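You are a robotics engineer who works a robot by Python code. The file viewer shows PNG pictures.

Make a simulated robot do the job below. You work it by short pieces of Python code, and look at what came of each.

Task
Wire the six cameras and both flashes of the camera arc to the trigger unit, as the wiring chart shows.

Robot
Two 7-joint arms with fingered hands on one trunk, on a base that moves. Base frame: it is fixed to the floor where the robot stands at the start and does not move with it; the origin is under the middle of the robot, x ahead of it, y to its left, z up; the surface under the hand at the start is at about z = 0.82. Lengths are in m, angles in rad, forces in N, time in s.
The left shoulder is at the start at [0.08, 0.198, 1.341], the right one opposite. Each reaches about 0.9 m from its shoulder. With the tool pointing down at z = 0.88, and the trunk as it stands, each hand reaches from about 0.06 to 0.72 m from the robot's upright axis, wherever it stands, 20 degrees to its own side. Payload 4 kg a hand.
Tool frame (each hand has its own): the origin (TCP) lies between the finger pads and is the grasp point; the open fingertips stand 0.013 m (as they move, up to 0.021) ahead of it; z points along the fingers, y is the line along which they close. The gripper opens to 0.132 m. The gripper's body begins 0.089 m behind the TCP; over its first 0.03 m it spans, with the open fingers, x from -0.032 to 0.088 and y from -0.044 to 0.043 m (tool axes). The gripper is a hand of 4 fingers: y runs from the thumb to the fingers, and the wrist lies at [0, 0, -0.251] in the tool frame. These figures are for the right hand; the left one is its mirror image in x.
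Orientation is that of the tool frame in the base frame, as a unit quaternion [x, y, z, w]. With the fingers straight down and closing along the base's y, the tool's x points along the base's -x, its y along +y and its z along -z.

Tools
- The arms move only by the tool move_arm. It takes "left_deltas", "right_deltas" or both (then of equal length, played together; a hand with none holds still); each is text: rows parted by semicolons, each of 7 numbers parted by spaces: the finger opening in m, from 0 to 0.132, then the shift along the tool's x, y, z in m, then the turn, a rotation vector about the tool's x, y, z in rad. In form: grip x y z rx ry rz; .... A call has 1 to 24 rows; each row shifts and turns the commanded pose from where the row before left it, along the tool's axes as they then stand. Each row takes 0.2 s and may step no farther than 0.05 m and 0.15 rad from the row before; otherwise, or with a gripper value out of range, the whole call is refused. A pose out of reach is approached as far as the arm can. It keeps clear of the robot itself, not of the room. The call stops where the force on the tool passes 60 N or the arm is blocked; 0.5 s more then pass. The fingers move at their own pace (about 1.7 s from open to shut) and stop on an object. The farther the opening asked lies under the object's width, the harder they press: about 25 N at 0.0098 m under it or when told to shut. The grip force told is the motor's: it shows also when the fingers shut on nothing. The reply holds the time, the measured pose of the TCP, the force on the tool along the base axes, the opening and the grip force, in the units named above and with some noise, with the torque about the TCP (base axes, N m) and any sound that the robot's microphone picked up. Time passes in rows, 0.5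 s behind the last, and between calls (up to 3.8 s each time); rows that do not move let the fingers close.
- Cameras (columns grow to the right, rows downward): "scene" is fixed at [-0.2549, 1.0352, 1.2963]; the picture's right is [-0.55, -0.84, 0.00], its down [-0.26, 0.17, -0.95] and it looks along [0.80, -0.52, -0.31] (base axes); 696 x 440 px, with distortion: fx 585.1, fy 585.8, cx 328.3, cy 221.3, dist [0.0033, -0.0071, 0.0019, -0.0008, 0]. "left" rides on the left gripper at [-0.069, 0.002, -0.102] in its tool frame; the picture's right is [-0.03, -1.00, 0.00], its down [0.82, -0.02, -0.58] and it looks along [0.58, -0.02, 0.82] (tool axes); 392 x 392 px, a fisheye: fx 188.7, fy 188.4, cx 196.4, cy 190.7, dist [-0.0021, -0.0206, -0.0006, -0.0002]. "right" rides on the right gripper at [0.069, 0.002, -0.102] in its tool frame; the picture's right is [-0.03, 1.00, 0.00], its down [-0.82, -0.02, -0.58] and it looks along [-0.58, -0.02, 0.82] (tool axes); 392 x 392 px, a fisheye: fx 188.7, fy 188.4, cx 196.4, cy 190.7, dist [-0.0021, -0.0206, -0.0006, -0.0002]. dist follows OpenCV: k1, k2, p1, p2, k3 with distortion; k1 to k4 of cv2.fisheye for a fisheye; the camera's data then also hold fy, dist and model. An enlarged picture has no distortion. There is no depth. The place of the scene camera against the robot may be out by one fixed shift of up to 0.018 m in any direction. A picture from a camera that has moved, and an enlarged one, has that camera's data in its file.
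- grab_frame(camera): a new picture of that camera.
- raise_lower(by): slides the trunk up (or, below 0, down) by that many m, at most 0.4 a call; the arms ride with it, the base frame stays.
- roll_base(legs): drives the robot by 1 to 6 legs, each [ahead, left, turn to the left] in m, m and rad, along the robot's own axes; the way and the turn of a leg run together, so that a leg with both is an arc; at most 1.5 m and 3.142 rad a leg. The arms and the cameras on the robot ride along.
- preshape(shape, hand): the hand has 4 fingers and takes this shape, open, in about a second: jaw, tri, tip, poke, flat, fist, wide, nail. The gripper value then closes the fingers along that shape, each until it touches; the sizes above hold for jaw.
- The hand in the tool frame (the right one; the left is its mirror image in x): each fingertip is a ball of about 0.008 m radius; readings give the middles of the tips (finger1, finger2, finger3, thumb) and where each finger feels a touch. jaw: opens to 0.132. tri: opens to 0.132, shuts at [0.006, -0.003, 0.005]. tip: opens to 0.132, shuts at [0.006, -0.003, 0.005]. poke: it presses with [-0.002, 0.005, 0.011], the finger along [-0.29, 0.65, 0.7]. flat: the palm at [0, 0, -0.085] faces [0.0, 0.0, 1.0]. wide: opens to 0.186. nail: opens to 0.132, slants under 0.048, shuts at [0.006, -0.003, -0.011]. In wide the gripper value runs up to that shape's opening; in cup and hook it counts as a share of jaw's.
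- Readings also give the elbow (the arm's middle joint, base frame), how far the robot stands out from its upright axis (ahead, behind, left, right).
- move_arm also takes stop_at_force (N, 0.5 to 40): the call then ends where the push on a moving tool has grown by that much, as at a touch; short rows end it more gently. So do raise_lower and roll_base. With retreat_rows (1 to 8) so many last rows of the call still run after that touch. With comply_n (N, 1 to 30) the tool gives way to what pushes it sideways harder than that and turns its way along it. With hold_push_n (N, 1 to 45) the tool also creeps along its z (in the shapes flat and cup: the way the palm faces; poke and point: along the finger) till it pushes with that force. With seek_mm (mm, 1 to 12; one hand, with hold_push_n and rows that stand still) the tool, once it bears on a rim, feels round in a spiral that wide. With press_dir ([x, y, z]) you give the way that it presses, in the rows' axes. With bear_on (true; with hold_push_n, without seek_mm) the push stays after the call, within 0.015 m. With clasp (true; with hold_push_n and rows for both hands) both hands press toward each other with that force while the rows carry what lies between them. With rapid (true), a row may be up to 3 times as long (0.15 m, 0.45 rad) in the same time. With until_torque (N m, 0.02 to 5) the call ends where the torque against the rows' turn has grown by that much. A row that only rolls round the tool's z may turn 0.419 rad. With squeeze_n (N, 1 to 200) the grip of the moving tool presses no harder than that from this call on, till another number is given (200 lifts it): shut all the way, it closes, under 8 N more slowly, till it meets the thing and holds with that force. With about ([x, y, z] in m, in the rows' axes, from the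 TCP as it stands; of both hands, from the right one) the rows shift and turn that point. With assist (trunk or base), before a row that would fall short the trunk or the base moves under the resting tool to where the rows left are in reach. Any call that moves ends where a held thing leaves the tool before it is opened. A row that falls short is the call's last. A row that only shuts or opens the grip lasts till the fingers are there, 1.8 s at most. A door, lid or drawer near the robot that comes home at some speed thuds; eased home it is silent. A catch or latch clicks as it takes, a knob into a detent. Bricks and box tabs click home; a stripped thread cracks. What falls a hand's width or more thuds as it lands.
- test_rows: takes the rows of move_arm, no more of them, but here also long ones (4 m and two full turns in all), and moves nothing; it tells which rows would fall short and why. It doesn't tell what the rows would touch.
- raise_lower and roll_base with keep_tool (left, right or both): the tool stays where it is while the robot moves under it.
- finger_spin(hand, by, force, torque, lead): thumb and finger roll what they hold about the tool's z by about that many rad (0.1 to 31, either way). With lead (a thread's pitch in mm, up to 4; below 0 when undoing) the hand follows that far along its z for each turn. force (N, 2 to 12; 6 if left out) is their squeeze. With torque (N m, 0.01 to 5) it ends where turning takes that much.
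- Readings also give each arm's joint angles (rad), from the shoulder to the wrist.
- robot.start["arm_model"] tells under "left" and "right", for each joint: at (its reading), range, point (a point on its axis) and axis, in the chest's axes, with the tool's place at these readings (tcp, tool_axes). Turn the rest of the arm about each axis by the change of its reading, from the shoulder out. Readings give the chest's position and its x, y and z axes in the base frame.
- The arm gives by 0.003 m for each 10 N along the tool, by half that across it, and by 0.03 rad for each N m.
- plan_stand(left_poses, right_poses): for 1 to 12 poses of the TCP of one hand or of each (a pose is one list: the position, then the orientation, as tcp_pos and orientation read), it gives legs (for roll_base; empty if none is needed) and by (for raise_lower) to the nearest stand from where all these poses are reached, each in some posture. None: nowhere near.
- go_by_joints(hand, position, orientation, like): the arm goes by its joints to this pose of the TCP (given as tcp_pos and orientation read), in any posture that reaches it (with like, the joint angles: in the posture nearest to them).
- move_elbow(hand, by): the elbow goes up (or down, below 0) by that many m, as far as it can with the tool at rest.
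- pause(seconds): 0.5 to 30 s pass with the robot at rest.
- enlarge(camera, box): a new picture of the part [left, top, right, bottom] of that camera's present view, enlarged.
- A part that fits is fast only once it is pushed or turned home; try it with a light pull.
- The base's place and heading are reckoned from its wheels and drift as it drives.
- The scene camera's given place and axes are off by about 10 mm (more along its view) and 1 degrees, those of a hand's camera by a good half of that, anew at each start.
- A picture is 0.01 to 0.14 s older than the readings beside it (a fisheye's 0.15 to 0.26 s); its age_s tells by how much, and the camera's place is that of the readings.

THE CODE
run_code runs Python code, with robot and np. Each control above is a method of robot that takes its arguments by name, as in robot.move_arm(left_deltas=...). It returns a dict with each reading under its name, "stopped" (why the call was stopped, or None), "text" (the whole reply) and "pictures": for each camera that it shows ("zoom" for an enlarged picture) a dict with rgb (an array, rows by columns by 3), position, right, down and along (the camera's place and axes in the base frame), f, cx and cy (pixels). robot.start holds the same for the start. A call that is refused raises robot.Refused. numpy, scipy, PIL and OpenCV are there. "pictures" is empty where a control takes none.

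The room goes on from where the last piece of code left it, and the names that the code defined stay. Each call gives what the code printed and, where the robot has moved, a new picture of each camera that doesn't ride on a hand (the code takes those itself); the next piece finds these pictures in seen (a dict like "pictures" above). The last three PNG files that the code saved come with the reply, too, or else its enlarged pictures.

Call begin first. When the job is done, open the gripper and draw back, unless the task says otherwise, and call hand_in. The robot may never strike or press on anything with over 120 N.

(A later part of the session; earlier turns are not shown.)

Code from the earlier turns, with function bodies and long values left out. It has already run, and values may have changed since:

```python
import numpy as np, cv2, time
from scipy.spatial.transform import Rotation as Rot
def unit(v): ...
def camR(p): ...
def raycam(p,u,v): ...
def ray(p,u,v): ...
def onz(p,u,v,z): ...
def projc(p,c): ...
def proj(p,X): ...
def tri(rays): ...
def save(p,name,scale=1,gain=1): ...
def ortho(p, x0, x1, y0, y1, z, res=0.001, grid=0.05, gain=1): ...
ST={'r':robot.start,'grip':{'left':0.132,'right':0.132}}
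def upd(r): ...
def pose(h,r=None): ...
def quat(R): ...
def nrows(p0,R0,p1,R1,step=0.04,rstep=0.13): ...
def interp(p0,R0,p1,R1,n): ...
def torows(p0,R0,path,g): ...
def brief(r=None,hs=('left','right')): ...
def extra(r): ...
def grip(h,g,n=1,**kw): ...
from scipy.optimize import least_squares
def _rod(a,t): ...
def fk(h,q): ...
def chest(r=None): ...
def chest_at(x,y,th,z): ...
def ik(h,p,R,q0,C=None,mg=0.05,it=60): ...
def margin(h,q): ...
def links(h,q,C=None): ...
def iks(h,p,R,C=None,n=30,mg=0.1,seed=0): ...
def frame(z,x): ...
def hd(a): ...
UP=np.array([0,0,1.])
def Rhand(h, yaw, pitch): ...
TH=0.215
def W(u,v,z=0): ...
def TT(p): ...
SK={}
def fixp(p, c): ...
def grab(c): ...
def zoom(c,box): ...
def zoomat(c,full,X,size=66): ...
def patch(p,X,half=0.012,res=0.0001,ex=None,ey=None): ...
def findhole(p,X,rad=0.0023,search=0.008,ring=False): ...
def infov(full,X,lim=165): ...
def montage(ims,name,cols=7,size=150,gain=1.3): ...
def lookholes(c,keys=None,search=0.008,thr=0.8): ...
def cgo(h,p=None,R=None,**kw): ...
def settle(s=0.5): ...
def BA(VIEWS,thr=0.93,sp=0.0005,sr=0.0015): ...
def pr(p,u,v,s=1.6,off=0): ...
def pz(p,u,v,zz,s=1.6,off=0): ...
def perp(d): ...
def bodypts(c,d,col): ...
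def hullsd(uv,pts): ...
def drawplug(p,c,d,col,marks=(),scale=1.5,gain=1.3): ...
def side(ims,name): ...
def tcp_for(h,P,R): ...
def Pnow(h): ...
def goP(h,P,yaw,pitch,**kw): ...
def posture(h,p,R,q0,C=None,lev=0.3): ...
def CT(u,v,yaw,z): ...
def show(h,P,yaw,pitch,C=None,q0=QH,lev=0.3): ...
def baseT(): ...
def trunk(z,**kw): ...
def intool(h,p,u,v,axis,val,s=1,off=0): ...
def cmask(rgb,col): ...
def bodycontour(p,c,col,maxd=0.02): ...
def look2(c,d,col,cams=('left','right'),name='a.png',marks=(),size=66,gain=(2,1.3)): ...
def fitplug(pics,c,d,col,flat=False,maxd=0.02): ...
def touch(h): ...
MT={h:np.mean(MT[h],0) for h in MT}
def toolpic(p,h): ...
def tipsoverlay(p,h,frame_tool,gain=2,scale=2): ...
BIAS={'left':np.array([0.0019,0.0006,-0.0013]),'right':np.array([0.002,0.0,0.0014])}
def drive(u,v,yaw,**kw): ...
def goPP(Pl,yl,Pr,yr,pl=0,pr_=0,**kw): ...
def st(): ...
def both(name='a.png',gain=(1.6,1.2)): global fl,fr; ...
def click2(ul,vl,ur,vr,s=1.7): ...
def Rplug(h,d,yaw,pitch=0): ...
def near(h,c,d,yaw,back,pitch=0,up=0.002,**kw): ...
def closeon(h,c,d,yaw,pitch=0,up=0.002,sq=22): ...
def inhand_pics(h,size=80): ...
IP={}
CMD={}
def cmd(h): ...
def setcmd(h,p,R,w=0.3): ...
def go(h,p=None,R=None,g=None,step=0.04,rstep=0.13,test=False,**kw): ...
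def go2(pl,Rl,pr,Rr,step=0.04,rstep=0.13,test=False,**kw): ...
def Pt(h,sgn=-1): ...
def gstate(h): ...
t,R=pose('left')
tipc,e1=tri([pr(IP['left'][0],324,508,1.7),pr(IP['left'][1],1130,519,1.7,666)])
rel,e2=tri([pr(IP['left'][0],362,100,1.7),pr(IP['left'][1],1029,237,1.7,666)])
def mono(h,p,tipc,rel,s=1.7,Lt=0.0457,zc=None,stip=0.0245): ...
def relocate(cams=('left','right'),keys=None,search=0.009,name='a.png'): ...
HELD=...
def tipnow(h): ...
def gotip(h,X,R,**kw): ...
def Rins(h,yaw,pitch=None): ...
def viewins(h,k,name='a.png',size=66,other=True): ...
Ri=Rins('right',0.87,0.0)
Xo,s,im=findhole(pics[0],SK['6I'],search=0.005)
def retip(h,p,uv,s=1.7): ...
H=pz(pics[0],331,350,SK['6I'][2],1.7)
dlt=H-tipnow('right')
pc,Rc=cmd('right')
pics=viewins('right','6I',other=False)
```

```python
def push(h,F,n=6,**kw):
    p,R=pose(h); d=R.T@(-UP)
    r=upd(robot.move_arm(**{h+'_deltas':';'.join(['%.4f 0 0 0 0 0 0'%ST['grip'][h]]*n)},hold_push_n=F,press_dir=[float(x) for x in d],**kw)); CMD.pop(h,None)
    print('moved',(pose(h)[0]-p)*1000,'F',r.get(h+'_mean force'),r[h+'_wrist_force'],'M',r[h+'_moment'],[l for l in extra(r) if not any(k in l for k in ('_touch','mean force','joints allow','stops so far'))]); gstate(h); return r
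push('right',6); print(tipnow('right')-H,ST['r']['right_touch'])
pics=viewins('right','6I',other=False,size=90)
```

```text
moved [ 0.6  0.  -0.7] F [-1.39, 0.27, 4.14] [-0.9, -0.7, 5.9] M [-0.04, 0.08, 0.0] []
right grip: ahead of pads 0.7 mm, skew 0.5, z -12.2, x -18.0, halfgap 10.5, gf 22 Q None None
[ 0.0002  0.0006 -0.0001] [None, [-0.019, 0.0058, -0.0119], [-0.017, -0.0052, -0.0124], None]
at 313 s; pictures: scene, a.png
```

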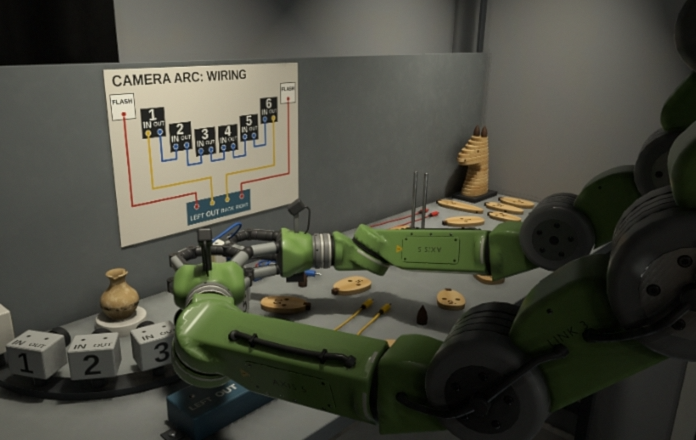

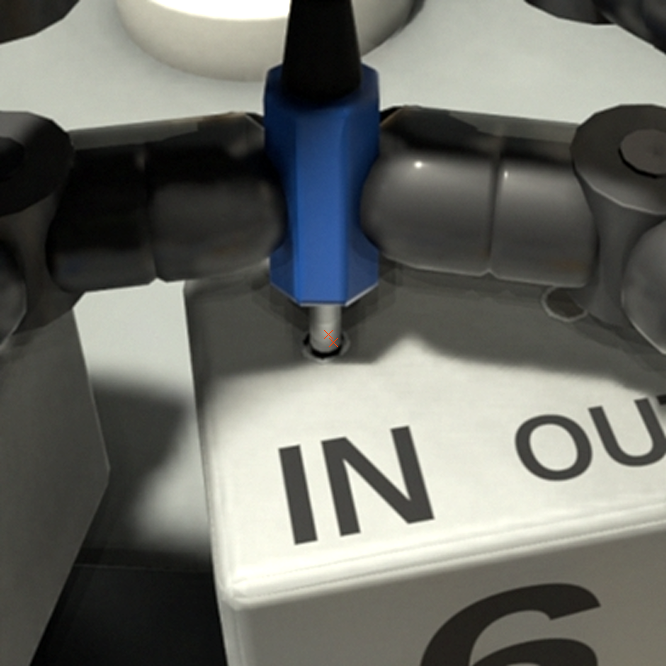

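```python
r=push('right',10,n=3,seek_mm=2); print(r['t'],tipnow('right')-H,ST['r']['right_touch'])
pics=viewins('right','6I',other=False,size=90)
```

```text
moved [-1.5 -1.8 -4.9] F [-0.98, -0.79, 5.89] [-3.6, -2.7, 3.7] M [-0.07, 0.08, -0.05] ['the right tool went since the first touch: [-0.002, -0.0009, -0.0041]']
right grip: ahead of pads 0.5 mm, skew 1.5, z -12.3, x -17.9, halfgap 10.5, gf 22 Q None None
329.6 [ 0.0005 -0.0005 -0.0054] [None, [-0.0176, 0.0061, -0.0116], [-0.0182, -0.0057, -0.0131], None]
at 330 s; pictures: scene, a.png
```

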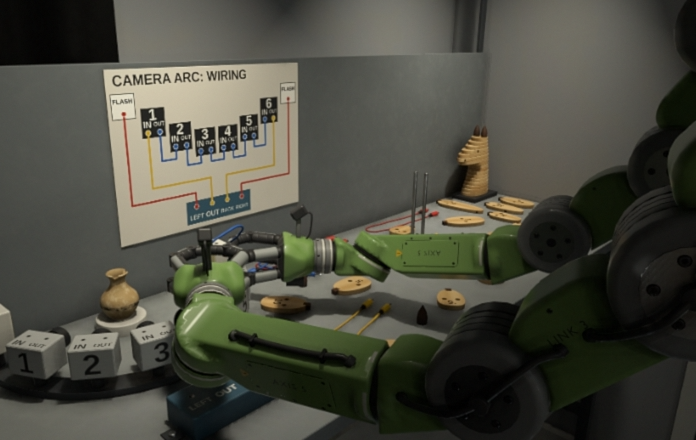

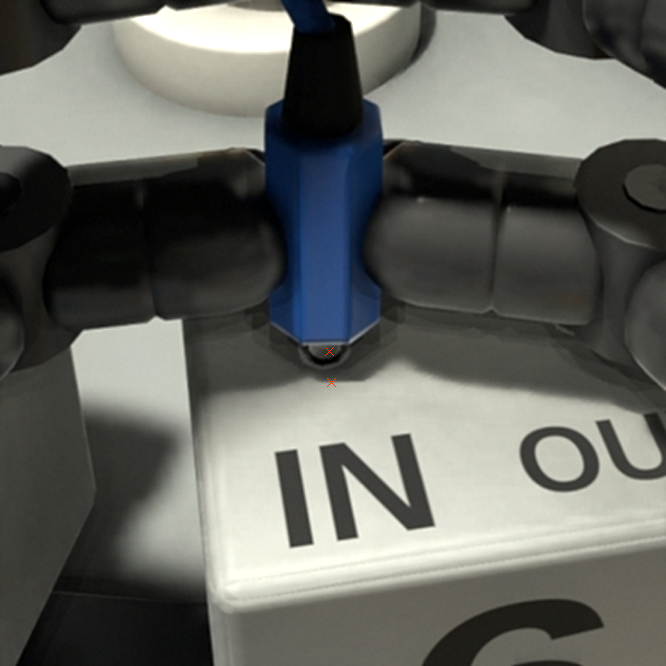

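```python
def meanF(h,s=0.6): r=settle(s); return np.array(r[h+'_mean force'])
def relax(h,k=0.0004,lim=0.8,n=3):
    for i in range(n):
        F=meanF(h); print(' F',F)
        if np.hypot(*F[:2])<lim: break
        p,R=pose(h); d=R.T@np.array([F[0]*k,F[1]*k,0])
        upd(robot.move_arm(**{h+'_deltas':'%.4f %.5f %.5f %.5f 0 0 0'%(ST['grip'][h],*d)})); CMD.pop(h,None)
relax('right')
r=push('right',10,n=8); print(r['t'],tipnow('right')-H,ST['r']['right_touch'])
pics=viewins('right','6I',other=False,size=90)
```

```text
F [-3.41 -2.65  3.36]
 F [ 0.28 -0.74  3.61]
moved [ 1.7  0.2 -0.4] F [-0.55, -1.13, 8.38] [-1.4, -1.0, 9.8] M [-0.1, 0.08, 0.03] []
right grip: ahead of pads 0.5 mm, skew 0.5, z -12.3, x -18.1, halfgap 10.5, gf 22 Q None None
333.0 [ 0.0006  0.0002 -0.0061] [None, [-0.0185, 0.0052, -0.0121], [-0.0178, -0.0053, -0.0126], None]
at 333 s; pictures: scene, a.png
```

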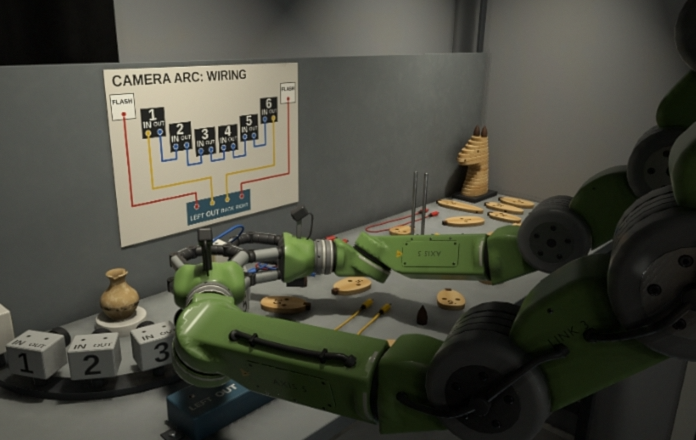

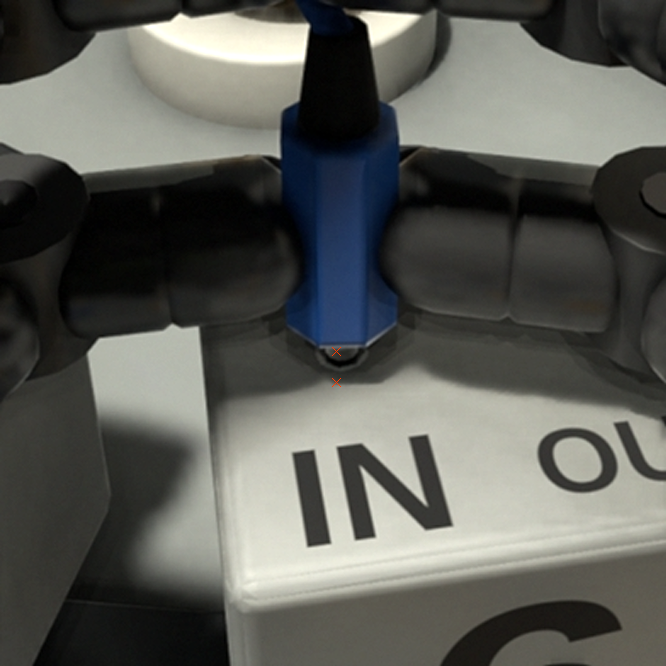

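```python
p,R=pose('right'); go('right',p+0.0012*UP,R)
grip('right',0.015,n=3); settle(); print('F',ST['r']['right_mean force'],ST['r'].get('right_touch'))
R=Rhand('right',TH+0.87,0); Pz=Pnow('right')[2]+0.003
go('right',tcp_for('right',[H[0],H[1],Pz],R),R,step=0.003); settle(); print(R.T@(np.array([H[0],H[1],Pz])-Pnow('right')))
a=zoomat('right',grab('right'),Pnow('right'),90)
grip('right',0.0,n=3,squeeze_n=5); gstate('right'); relax('right'); grip('right',0.0,n=2,squeeze_n=18); relax('right')
b=zoomat('right',grab('right'),Pnow('right'),90)
r=push('right',8,n=8); print(r['t'],Pnow('right')-H)
c=zoomat('right',grab('right'),Pnow('right'),90)
side([drawplug(x,None,None,'b',gain=1.5,scale=1.2) for x in (a,b,c)],'a.png')
```

```text
F [0.15, -0.62, -0.08] None
[ 0.0044 -0.0001  0.0006]
right grip: ahead of pads 0.3 mm, skew -0.8, z -10.5, x -17.9, halfgap 11.7, gf 5 Q None None
 F [ 0.13  0.28 -0.13]
 F [0.48 0.53 0.43]
moved [-0.8  1.1 -1.8] F [-0.43, 0.05, 6.24] [0.5, 0.4, 7.6] M [-0.09, 0.09, 0.03] []
right grip: ahead of pads -0.5 mm, skew -0.3, z -12.3, x -17.8, halfgap 10.9, gf 18 Q None None
343.3 [-0.0009  0.001   0.0167]
at 343 s; pictures: scene, a.png
```

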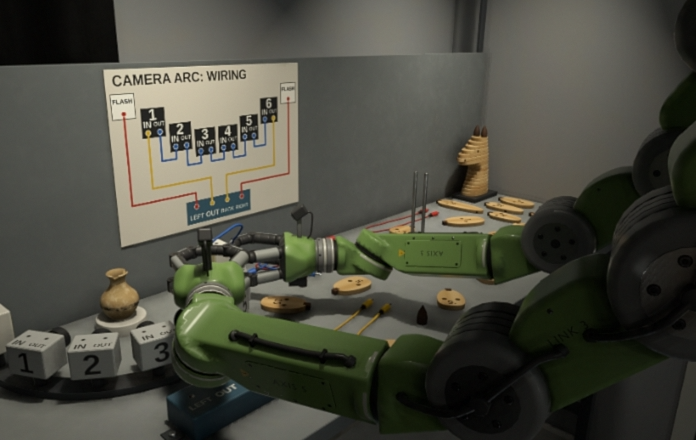

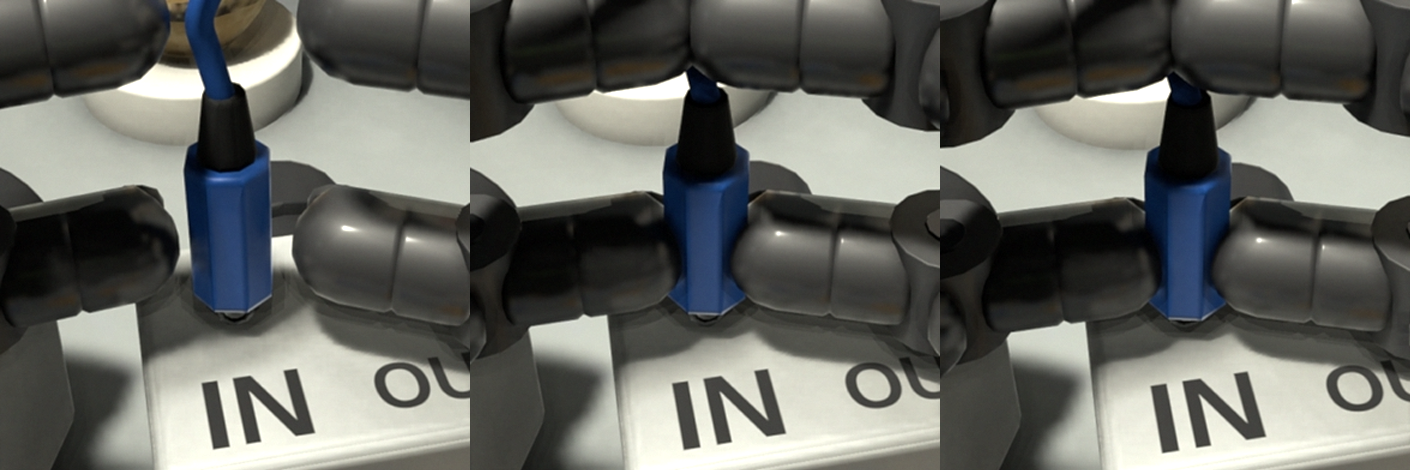

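```python
grip('right',0.0,n=1,squeeze_n=24)
r=push('right',15,n=8); print(r['t'],Pnow('right')-H,r.get('right_touch'))
c2=zoomat('right',grab('right'),Pnow('right'),90)
side([drawplug(x,None,None,'b',gain=1.5,scale=1.6) for x in (c,c2)],'a.png')
```

```text
moved [-0.2 -1.1 -5.6] F [-0.92, -0.43, 11.94] [-2.3, 0.4, 15.2] M [-0.21, 0.19, -0.02] ['heard: snap']
right grip: ahead of pads 0.8 mm, skew -0.9, z -11.8, x -18.4, halfgap 10.7, gf 24 Q None None
345.8 [-0.001  -0.0001  0.011 ] [None, [-0.0178, 0.0049, -0.0122], [-0.019, -0.0056, -0.0113], None]
at 346 s; pictures: scene, a.png
```

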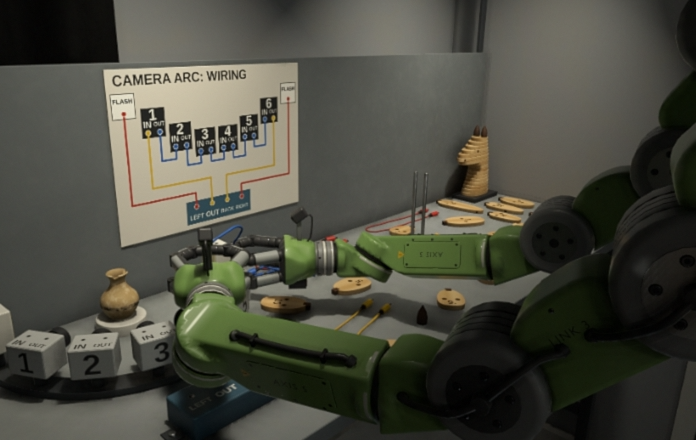

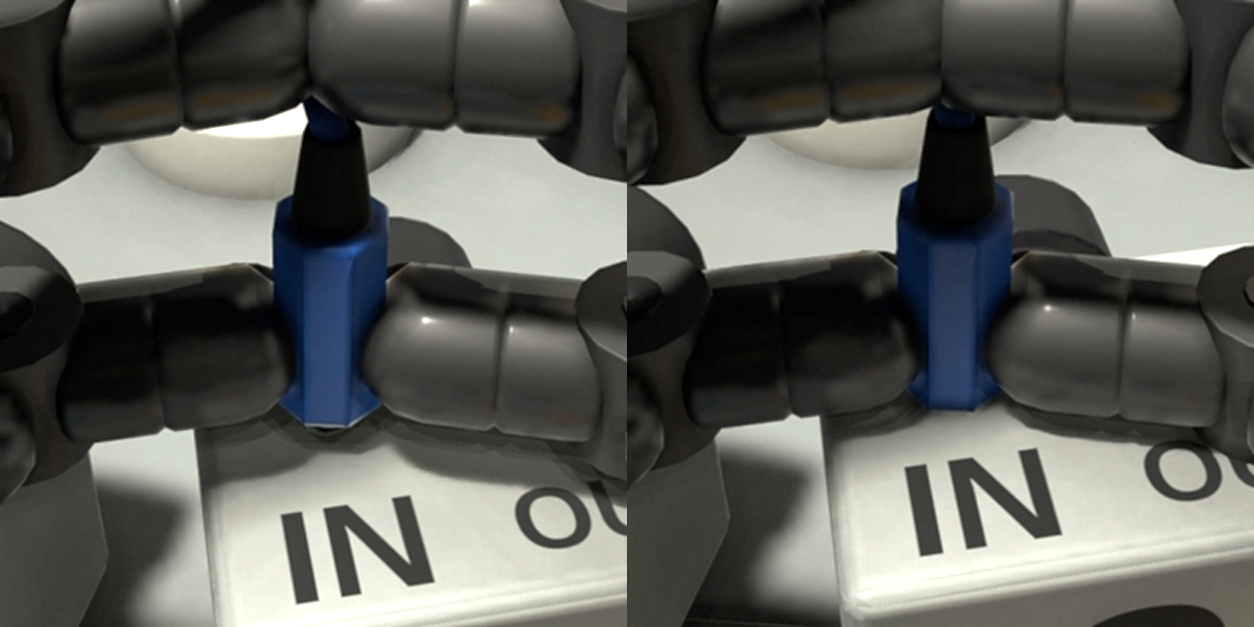

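```python
def shift(h,dw,n=1,**kw):
    p,R=pose(h); d=R.T@np.array(dw)/n
    r=upd(robot.move_arm(**{h+'_deltas':';'.join(['%.4f %.5f %.5f %.5f 0 0 0'%(ST['grip'][h],*d)]*n)},**kw)); CMD.pop(h,None); return r
def unload(h,Fz=0,k=0.0003,n=4):
    for i in range(n):
        F=meanF(h,0.5)-[0,0,Fz]
        if np.linalg.norm(F)<1.0: break
        shift(h,F*k)
    print(' unloaded F',F+[0,0,Fz],'P z %.4f'%Pnow(h)[2])
unload('right'); z0=Pnow('right')[2]; unload('right',Fz=-2.5); print('rise',Pnow('right')[2]-z0); unload('right')
grip('right',0.017,n=2); p,R=pose('right'); go('right',p-0.03*R[:,2]+0.004*UP,R,step=0.006); settle(); st()
both('c.png'); pics=viewins('right','6I',size=80)
```

```text
unloaded F [1.03 0.6  2.57] P z 0.9088
 unloaded F [-0.62 -0.15 -1.64] P z 0.9112
rise 0.0023886727301445365
 unloaded F [ 0.17 -0.52 -0.13] P z 0.9110
left P [0.6586 0.5948 0.9452] yaw -0.60 pitch -0.00 q [0.003, 0.216, 0.37, 0.93, 1.902, -1.054, 0.209] F [-1.0, -0.5, -1.1] w 0.0006 touch [None, [0.0173, 0.0053, -0.0117], [0.0181, -0.0058, -0.0117], None]
right P [0.7047 0.486  0.9145] yaw 0.87 pitch 0.00 q [0.096, 0.017, 0.546, 0.864, 1.953, -0.794, -0.017] F [0.7, 0.1, -0.6] w 0.0176 touch None
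t 359.7 base [-0.001   0.3768  0.295   1.302 ] []
at 360 s; pictures: scene, c.png, a.png
```

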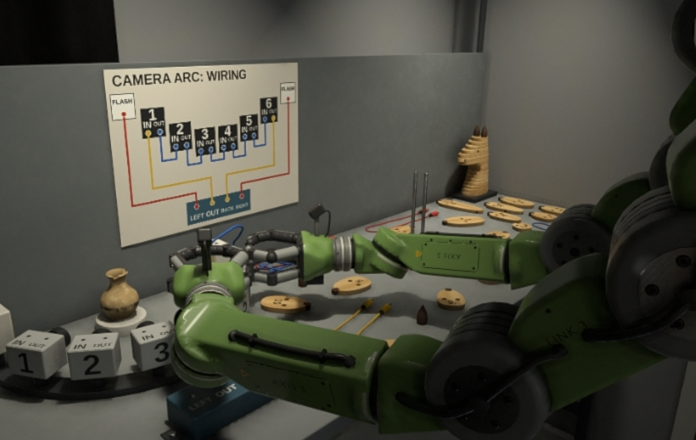

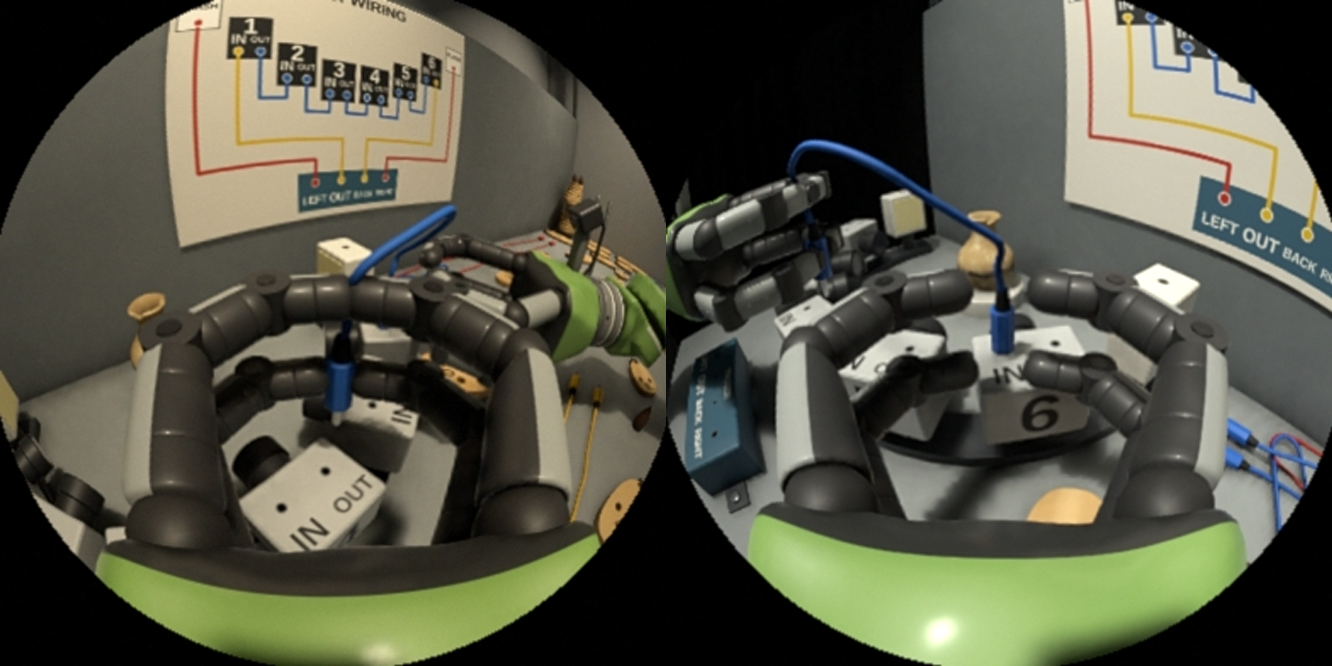

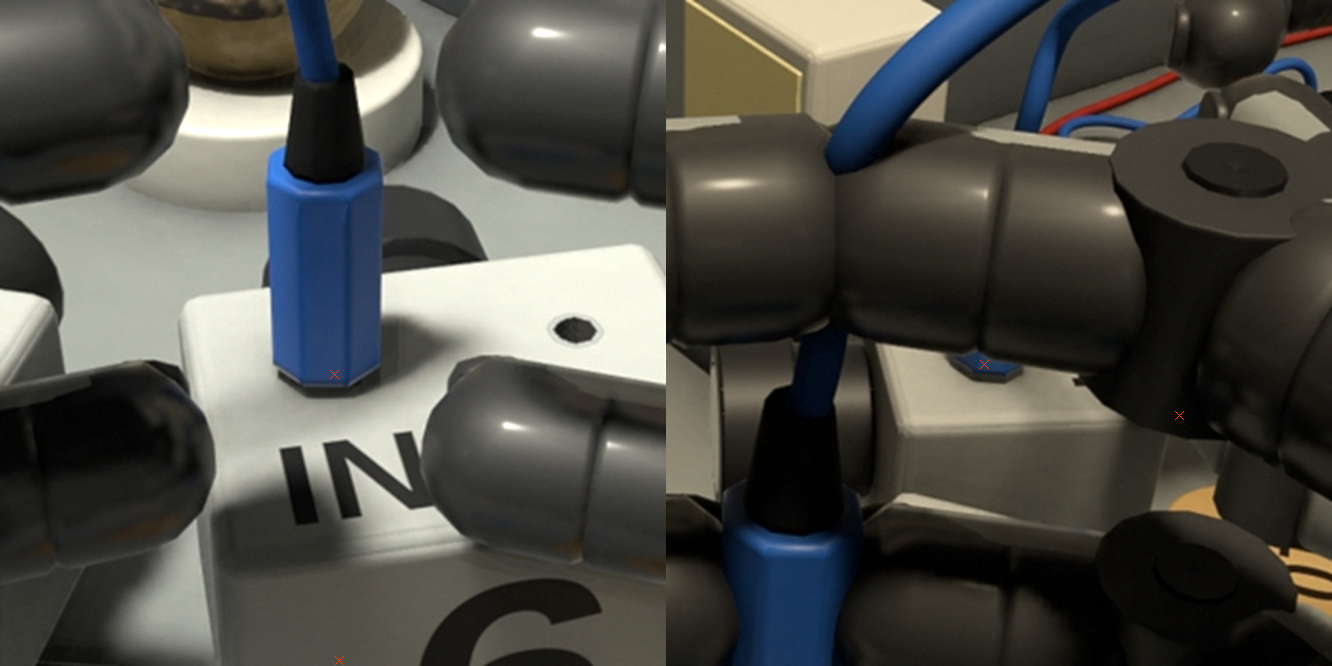

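```python
R=Rhand('right',TH+0.87,0); Pg=H+0.0165*UP
go('right',tcp_for('right',Pg-0.01*R[:,2],R),R,step=0.006); go('right',tcp_for('right',Pg,R),R,step=0.004); settle(); print(R.T@(Pg-Pnow('right')))
a=zoomat('right',grab('right'),H+0.005*UP,66)
grip('right',0.0,n=3,squeeze_n=5); gstate('right'); relax('right'); grip('right',0.0,n=2,squeeze_n=20); relax('right')
r=push('right',10,n=6); print(Pnow('right')-H)
b=zoomat('right',grab('right'),H+0.005*UP,66)
unload('right',Fz=2.5); grip('right',0.017,n=2); settle()
c=zoomat('right',grab('right'),H+0.005*UP,66)
p,R=pose('right'); go('right',p-0.03*R[:,2]+0.002*UP,R,step=0.006); settle(2)
d=zoomat('right',grab('right'),H+0.005*UP,66)
side([drawplug(x,None,None,'b',gain=1.3,scale=1.3) for x in (a,b,c)],'a.png'); save(drawplug(d,None,None,'b',gain=1.3,scale=1.7),'b.png')
```

```text
[ 0.0017 -0.0001  0.0005]
right grip: ahead of pads 0.2 mm, skew 0.0, z -10.7, x -17.9, halfgap 11.3, gf 5 Q None None
 F [0.96 0.17 0.18]
 F [-0.21  0.67  0.72]
 F [0.57 1.24 0.48]
 F [-0.71  1.27  0.04]
 F [0.5  0.53 0.35]
moved [ 0.6  2.3 -2.8] F [-0.65, -0.85, 7.48] [-1.5, -2.0, 10.4] M [-0.15, 0.1, -0.03] []
right grip: ahead of pads 0.6 mm, skew 0.5, z -11.5, x -18.3, halfgap 10.7, gf 20 Q None None
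[0.0014 0.0021 0.014 ]
 unloaded F [-0.41 -0.14  4.14] P z 0.9128
at 379 s; pictures: scene, a.png, b.png
```

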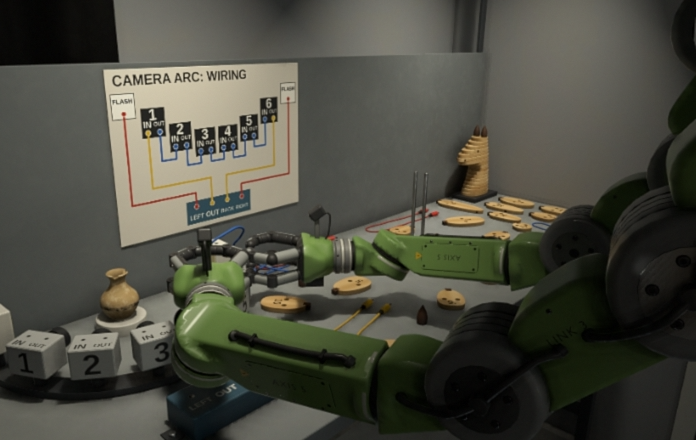

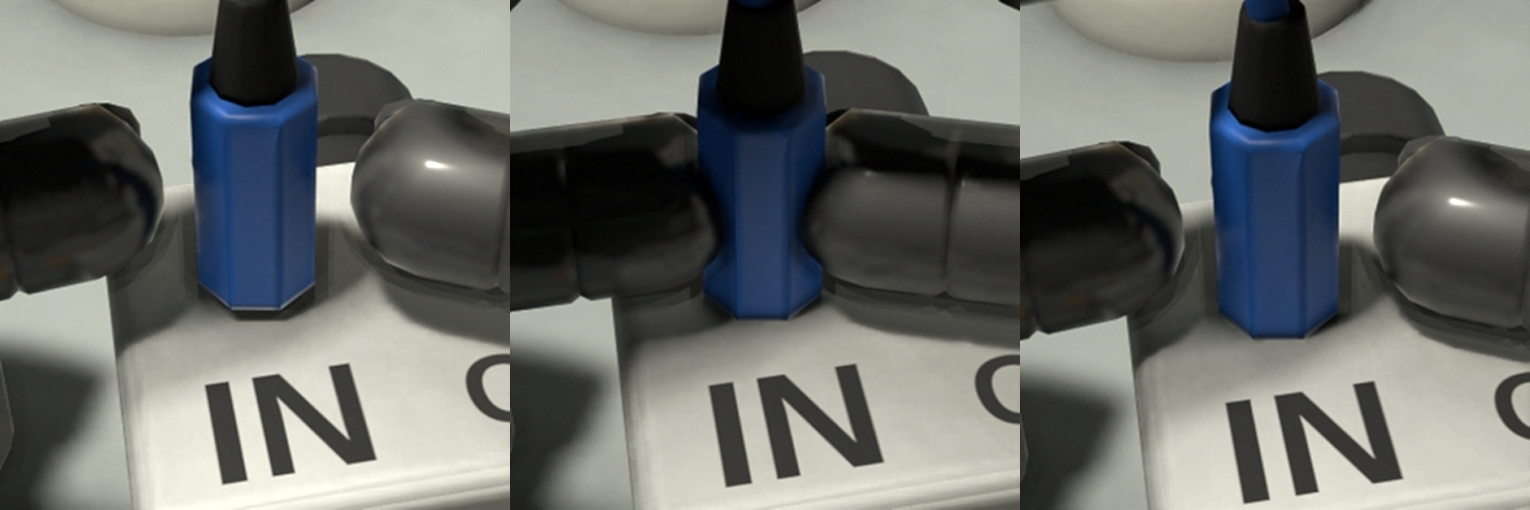

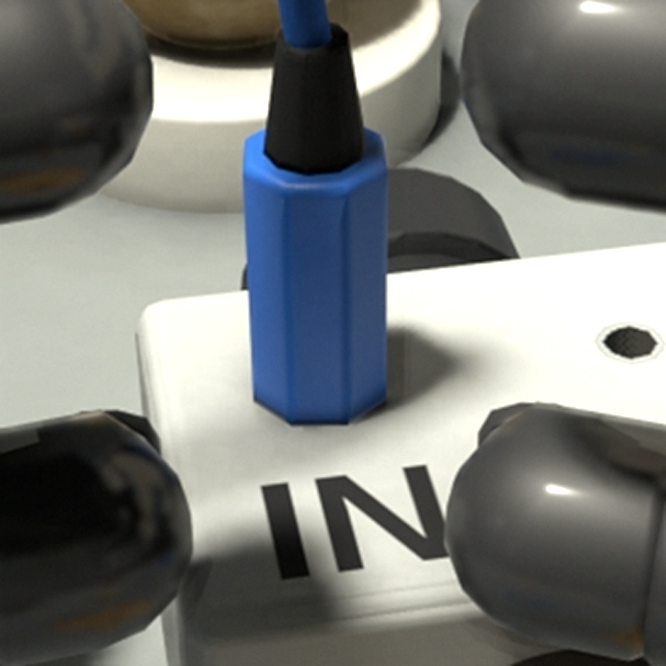

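```python
goP('right',(0.665,0.425,0.94),0.95,0.0,step=0.012,rstep=0.06); grip('right',0.07)
Ri=Rins('left',-0.17); print(Ri[:,2])
gotip('left',W(0.675,0.565,0.925),Rins('left',-0.35))
gotip('left',SK['5O']+0.007*UP,Ri); settle(1); st(); gstate('left')
pics=viewins('left','5O',size=90); both('c.png')
```

```text
[0.9962 0.046  0.0745]
left P [0.686  0.5414 0.9281] yaw -0.17 pitch -0.08 q [-0.323, 0.253, 0.061, 1.176, 2.461, -0.248, -0.735] F [0.4, -0.1, 0.4] w 0.0006 touch [None, [0.0178, 0.0065, -0.0106], [0.0181, -0.0062, -0.0115], None]
right P [0.6643 0.4253 0.9394] yaw 0.95 pitch -0.00 q [0.267, -0.166, 0.667, 1.021, 1.904, -1.077, 0.225] F [-0.4, -0.2, -0.3] w 0.0704 touch None
t 386.8 base [-0.001   0.3768  0.295   1.3029] []
left grip: ahead of pads 0.1 mm, skew 0.9, z -11.1, x 17.9, halfgap 11.0, gf 16 Q None None
at 387 s; pictures: scene, a.png, c.png
```

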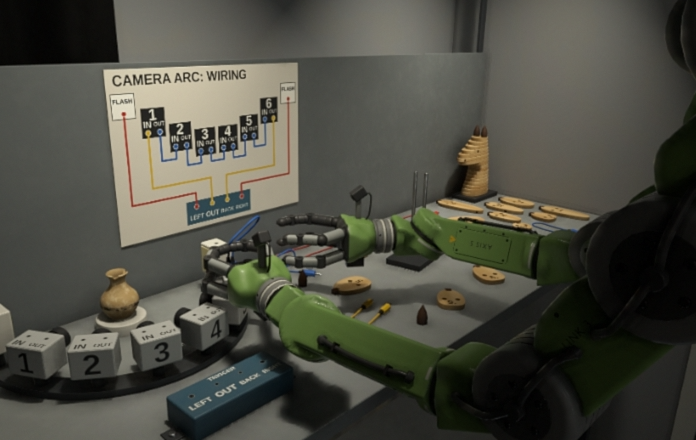

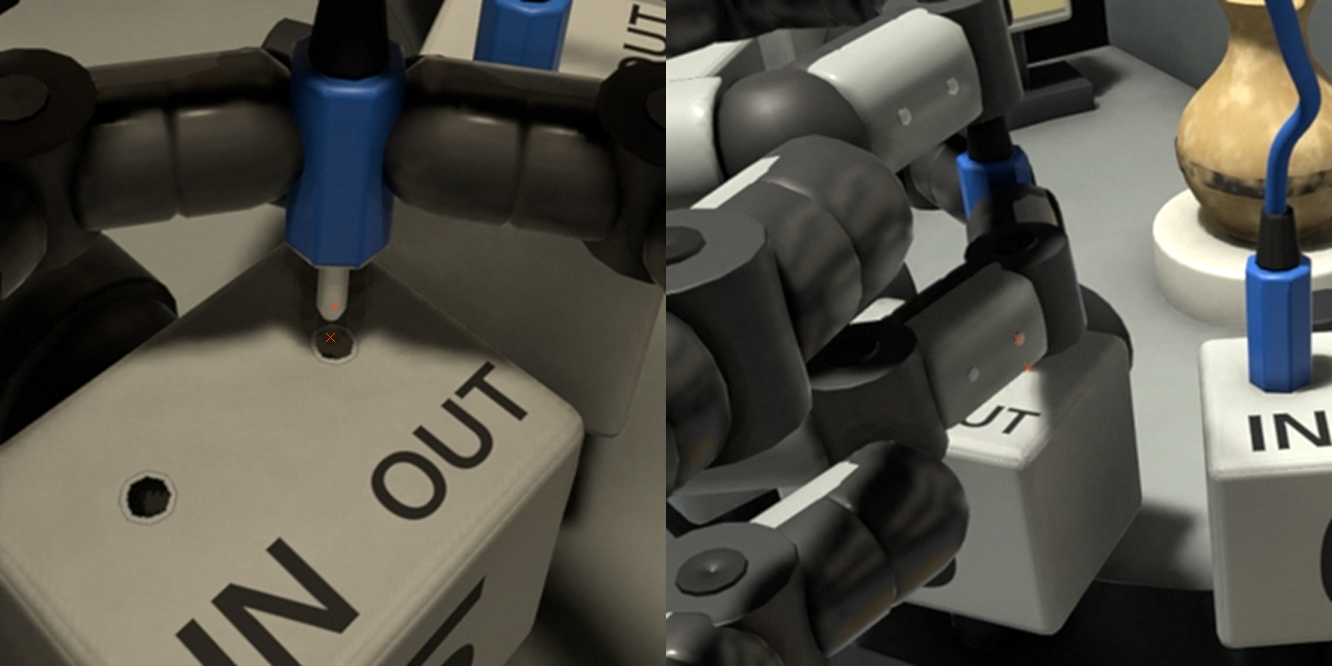

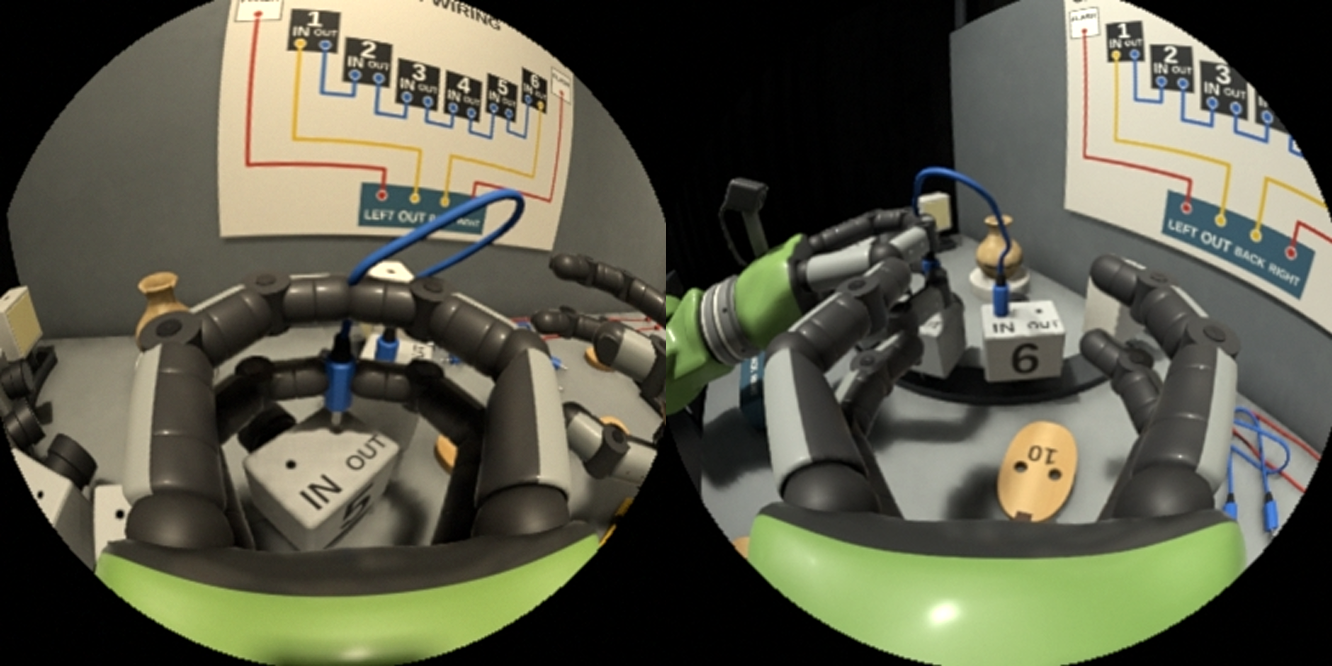

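```python
def tipin(p,h):
    # the pin's tip centre in the frame in which picture p was posed
    Rm=Rot.from_rotvec(MT[h][3:]).as_matrix(); return p['position']+camR(p)@Rm.T@(HELD[h][0]-MT[h][:3])
def aim(h,k,p,tuv,huv,s=1.7):
    retip(h,p,tuv,s); Hh=pz(p,*huv,SK[k][2],s); d=Hh-tipin(p,h); print('hole-tip',d*1000,'hole-map',(Hh-SK[k])*1000); return Hh,d
def enter(h,Hh,d,F=2.5):
    pc,Rc=cmd(h)
    if np.hypot(*d[:2])>0.0003: go(h,pc+[d[0],d[1],0],Rc)
    pc,Rc=cmd(h); go(h,pc+(d[2]-0.008)*UP,Rc,step=0.001,stop_at_force=F); settle()
    dz=tipnow(h)[2]-Hh[2]; print('tip depth %.1f'%(dz*1000),'F',ST['r'][h+'_mean force']); return dz
H,d=aim('left','5O',pics[0],(332,307),(334,343))
dz=enter('left',H,d)
pics=viewins('left','5O',other=False)
```

```text
hole-tip [-1.431  -0.5447 -4.3809] hole-map [-0.8448 -0.4755  0.    ]
STOP stopped in row 12 (left hand): the force on the tool changed by as much as was asked; the commanded pose now lies on the row's line, as far along as the tool got
tip depth -4.1 F [0.51, 0.33, 0.98]
at 391 s; pictures: scene, a.png
```

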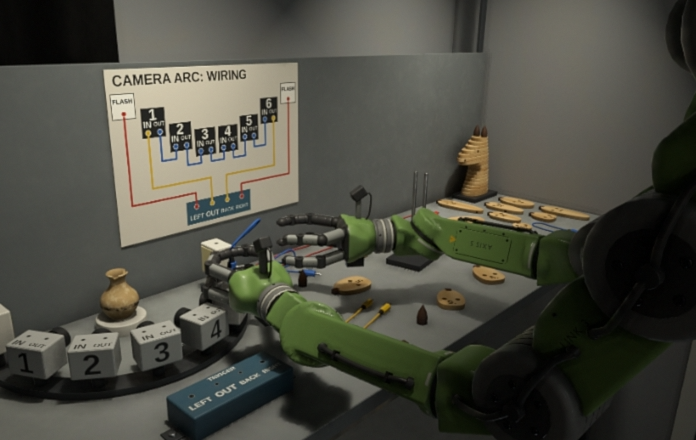

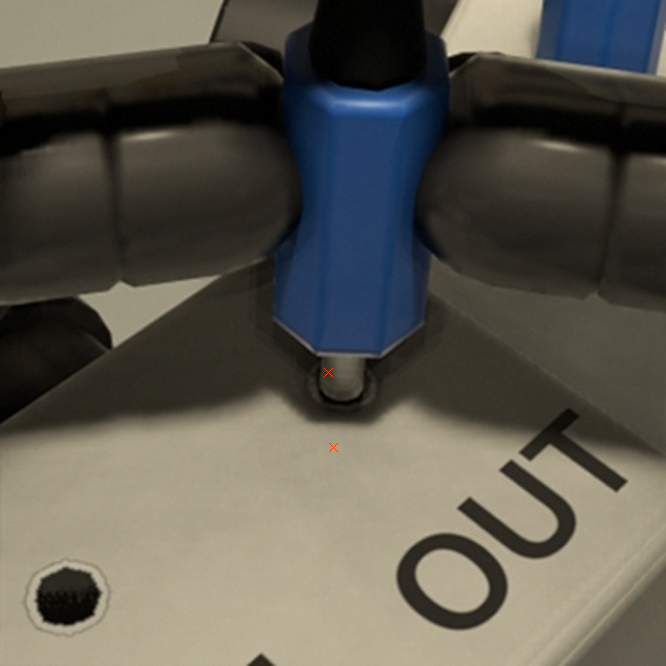

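```python
def regrip(h,Hh,yaw,Ph=0.020,op=0.016):
    unload(h,Fz=1.5); grip(h,op,n=2); settle(); CMD.pop(h,None)
    R=Rhand(h,TH+yaw,0); Pg=Hh+Ph*UP
    go(h,tcp_for(h,Pg,R),R,step=0.003,rstep=0.03); settle(); print(' regrip err',R.T@(Pg-Pnow(h))*1000)
    a=zoomat(h,grab(h),Hh+0.012*UP,80)
    grip(h,0.0,n=3,squeeze_n=5); gstate(h); grip(h,0.0,n=2,squeeze_n=23); relax(h,n=2,lim=1.2); return a
def home(h,Hh,F=15):
    z0=Pnow(h)[2]; r=push(h,F,n=9); snap='snap' in r['text']; print('SNAP' if snap else 'no snap','P above top %.1f'%((Pnow(h)[2]-Hh[2])*1000),r.get(h+'_touch')); return snap
def letgo(h,Hh,op=0.017,back=0.03):
    unload(h,Fz=3,n=3,k=0.00033); grip(h,op,n=2); settle(); CMD.pop(h,None)
    p,R=pose(h); go(h,p-back*R[:,2]+0.002*UP,R,step=0.006); settle()
    return zoomat(h,grab(h),Hh+0.012*UP,66)
push('left',5,n=6); print((tipnow('left')-H)*1000)
a=regrip('left',H,-0.17)
ok=home('left',H); b=zoomat('left',grab('left'),H+0.012*UP,80)
ims=[a,b]
if ok: ims.append(letgo('left',H))
side([drawplug(x,None,None,'b',gain=1.6,scale=1.2) for x in ims],'a.png')
```

```text
moved [-0.4  0.9 -2.4] F [0.31, 0.1, 2.97] [-0.3, 0.7, 2.1] M [-0.04, 0.0, 0.01] []
left grip: ahead of pads -0.6 mm, skew 1.2, z -11.7, x 18.3, halfgap 11.0, gf 16 Q None None
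[-3.4077  0.7058 -6.5532]
 unloaded F [ 0.21 -0.36  2.36] P z 0.9178
 regrip err [-0.1505  0.2583 -0.3644]
left grip: ahead of pads 0.7 mm, skew 1.1, z -10.8, x 17.7, halfgap 11.8, gf 5 Q None None
 F [ 0.99 -0.27 -0.1 ]
moved [ 0.3 -0.3 -8.8] F [0.04, 0.37, 9.89] [1.0, 1.8, 15.1] M [0.03, 0.18, -0.03] ['heard: snap']
left grip: ahead of pads -0.3 mm, skew -1.4, z -11.6, x 18.1, halfgap 10.5, gf 23 Q None None
SNAP P above top 11.0 [None, [0.018, 0.0061, -0.0123], [0.0183, -0.0045, -0.0109], None]
 unloaded F [ 1.49 -0.9   6.52] P z 0.9107
at 409 s; pictures: scene, a.png
```

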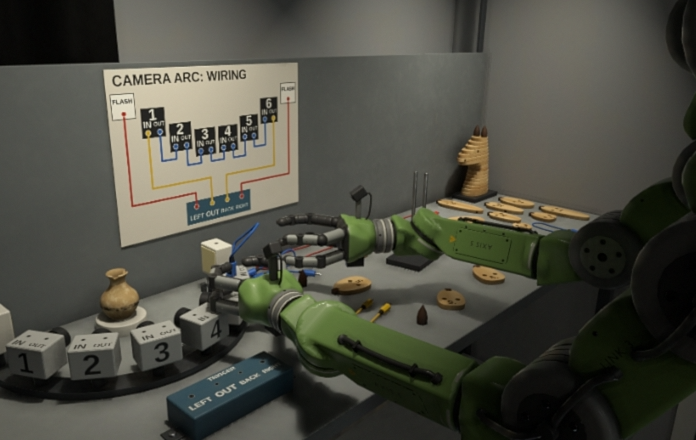

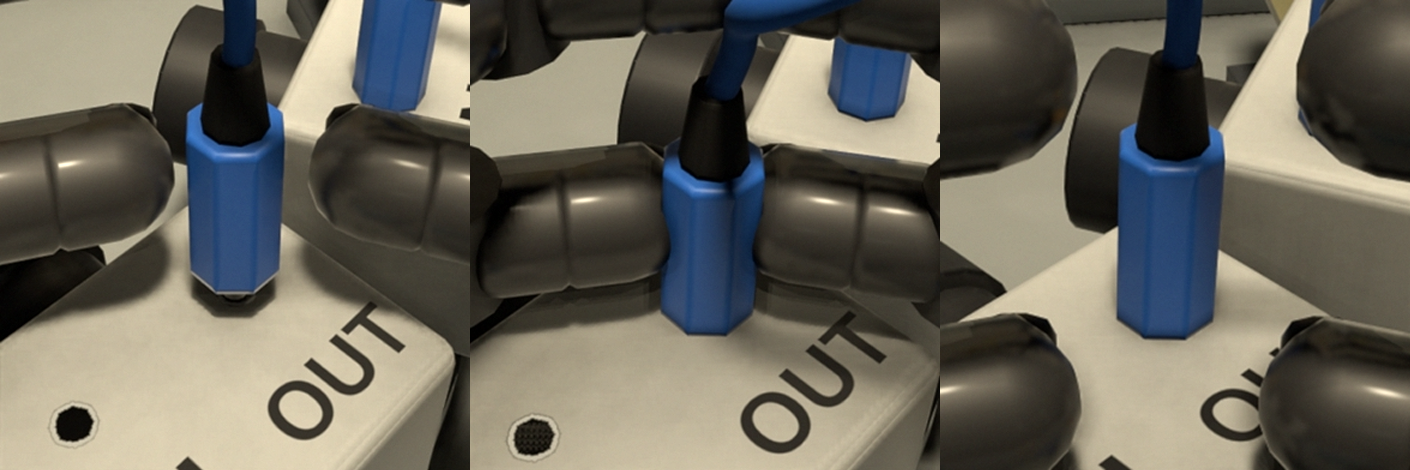

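```python
p,R=pose('left'); cgo('left',p-0.025*R[:,2]+0.02*UP,R,step=0.01)
goPP((0.62,0.66,1.02),-0.3,(0.64,0.38,1.02),0.7,0.3,0.3,step=0.02,rstep=0.08); grip('left',0.06); settle(); st(); both()
save(zoom('scene',[150,170,330,340]),'b.png',1.5,1.3)
```

```text
left P [0.6196 0.6601 1.0199] yaw -0.30 pitch 0.30 q [0.031, -0.403, 1.517, 0.595, 1.183, -0.883, 0.803] F [1.0, 0.5, -0.2] w 0.0597 touch None
right P [0.6396 0.3808 1.0207] yaw 0.70 pitch 0.29 q [0.244, -0.597, 1.192, 1.302, 1.115, -1.037, 1.025] F [-0.3, -0.8, -0.3] w 0.0704 touch None
t 415.5 base [-0.001   0.3768  0.295   1.3011] []
at 415 s; pictures: scene, a.png, b.png
```

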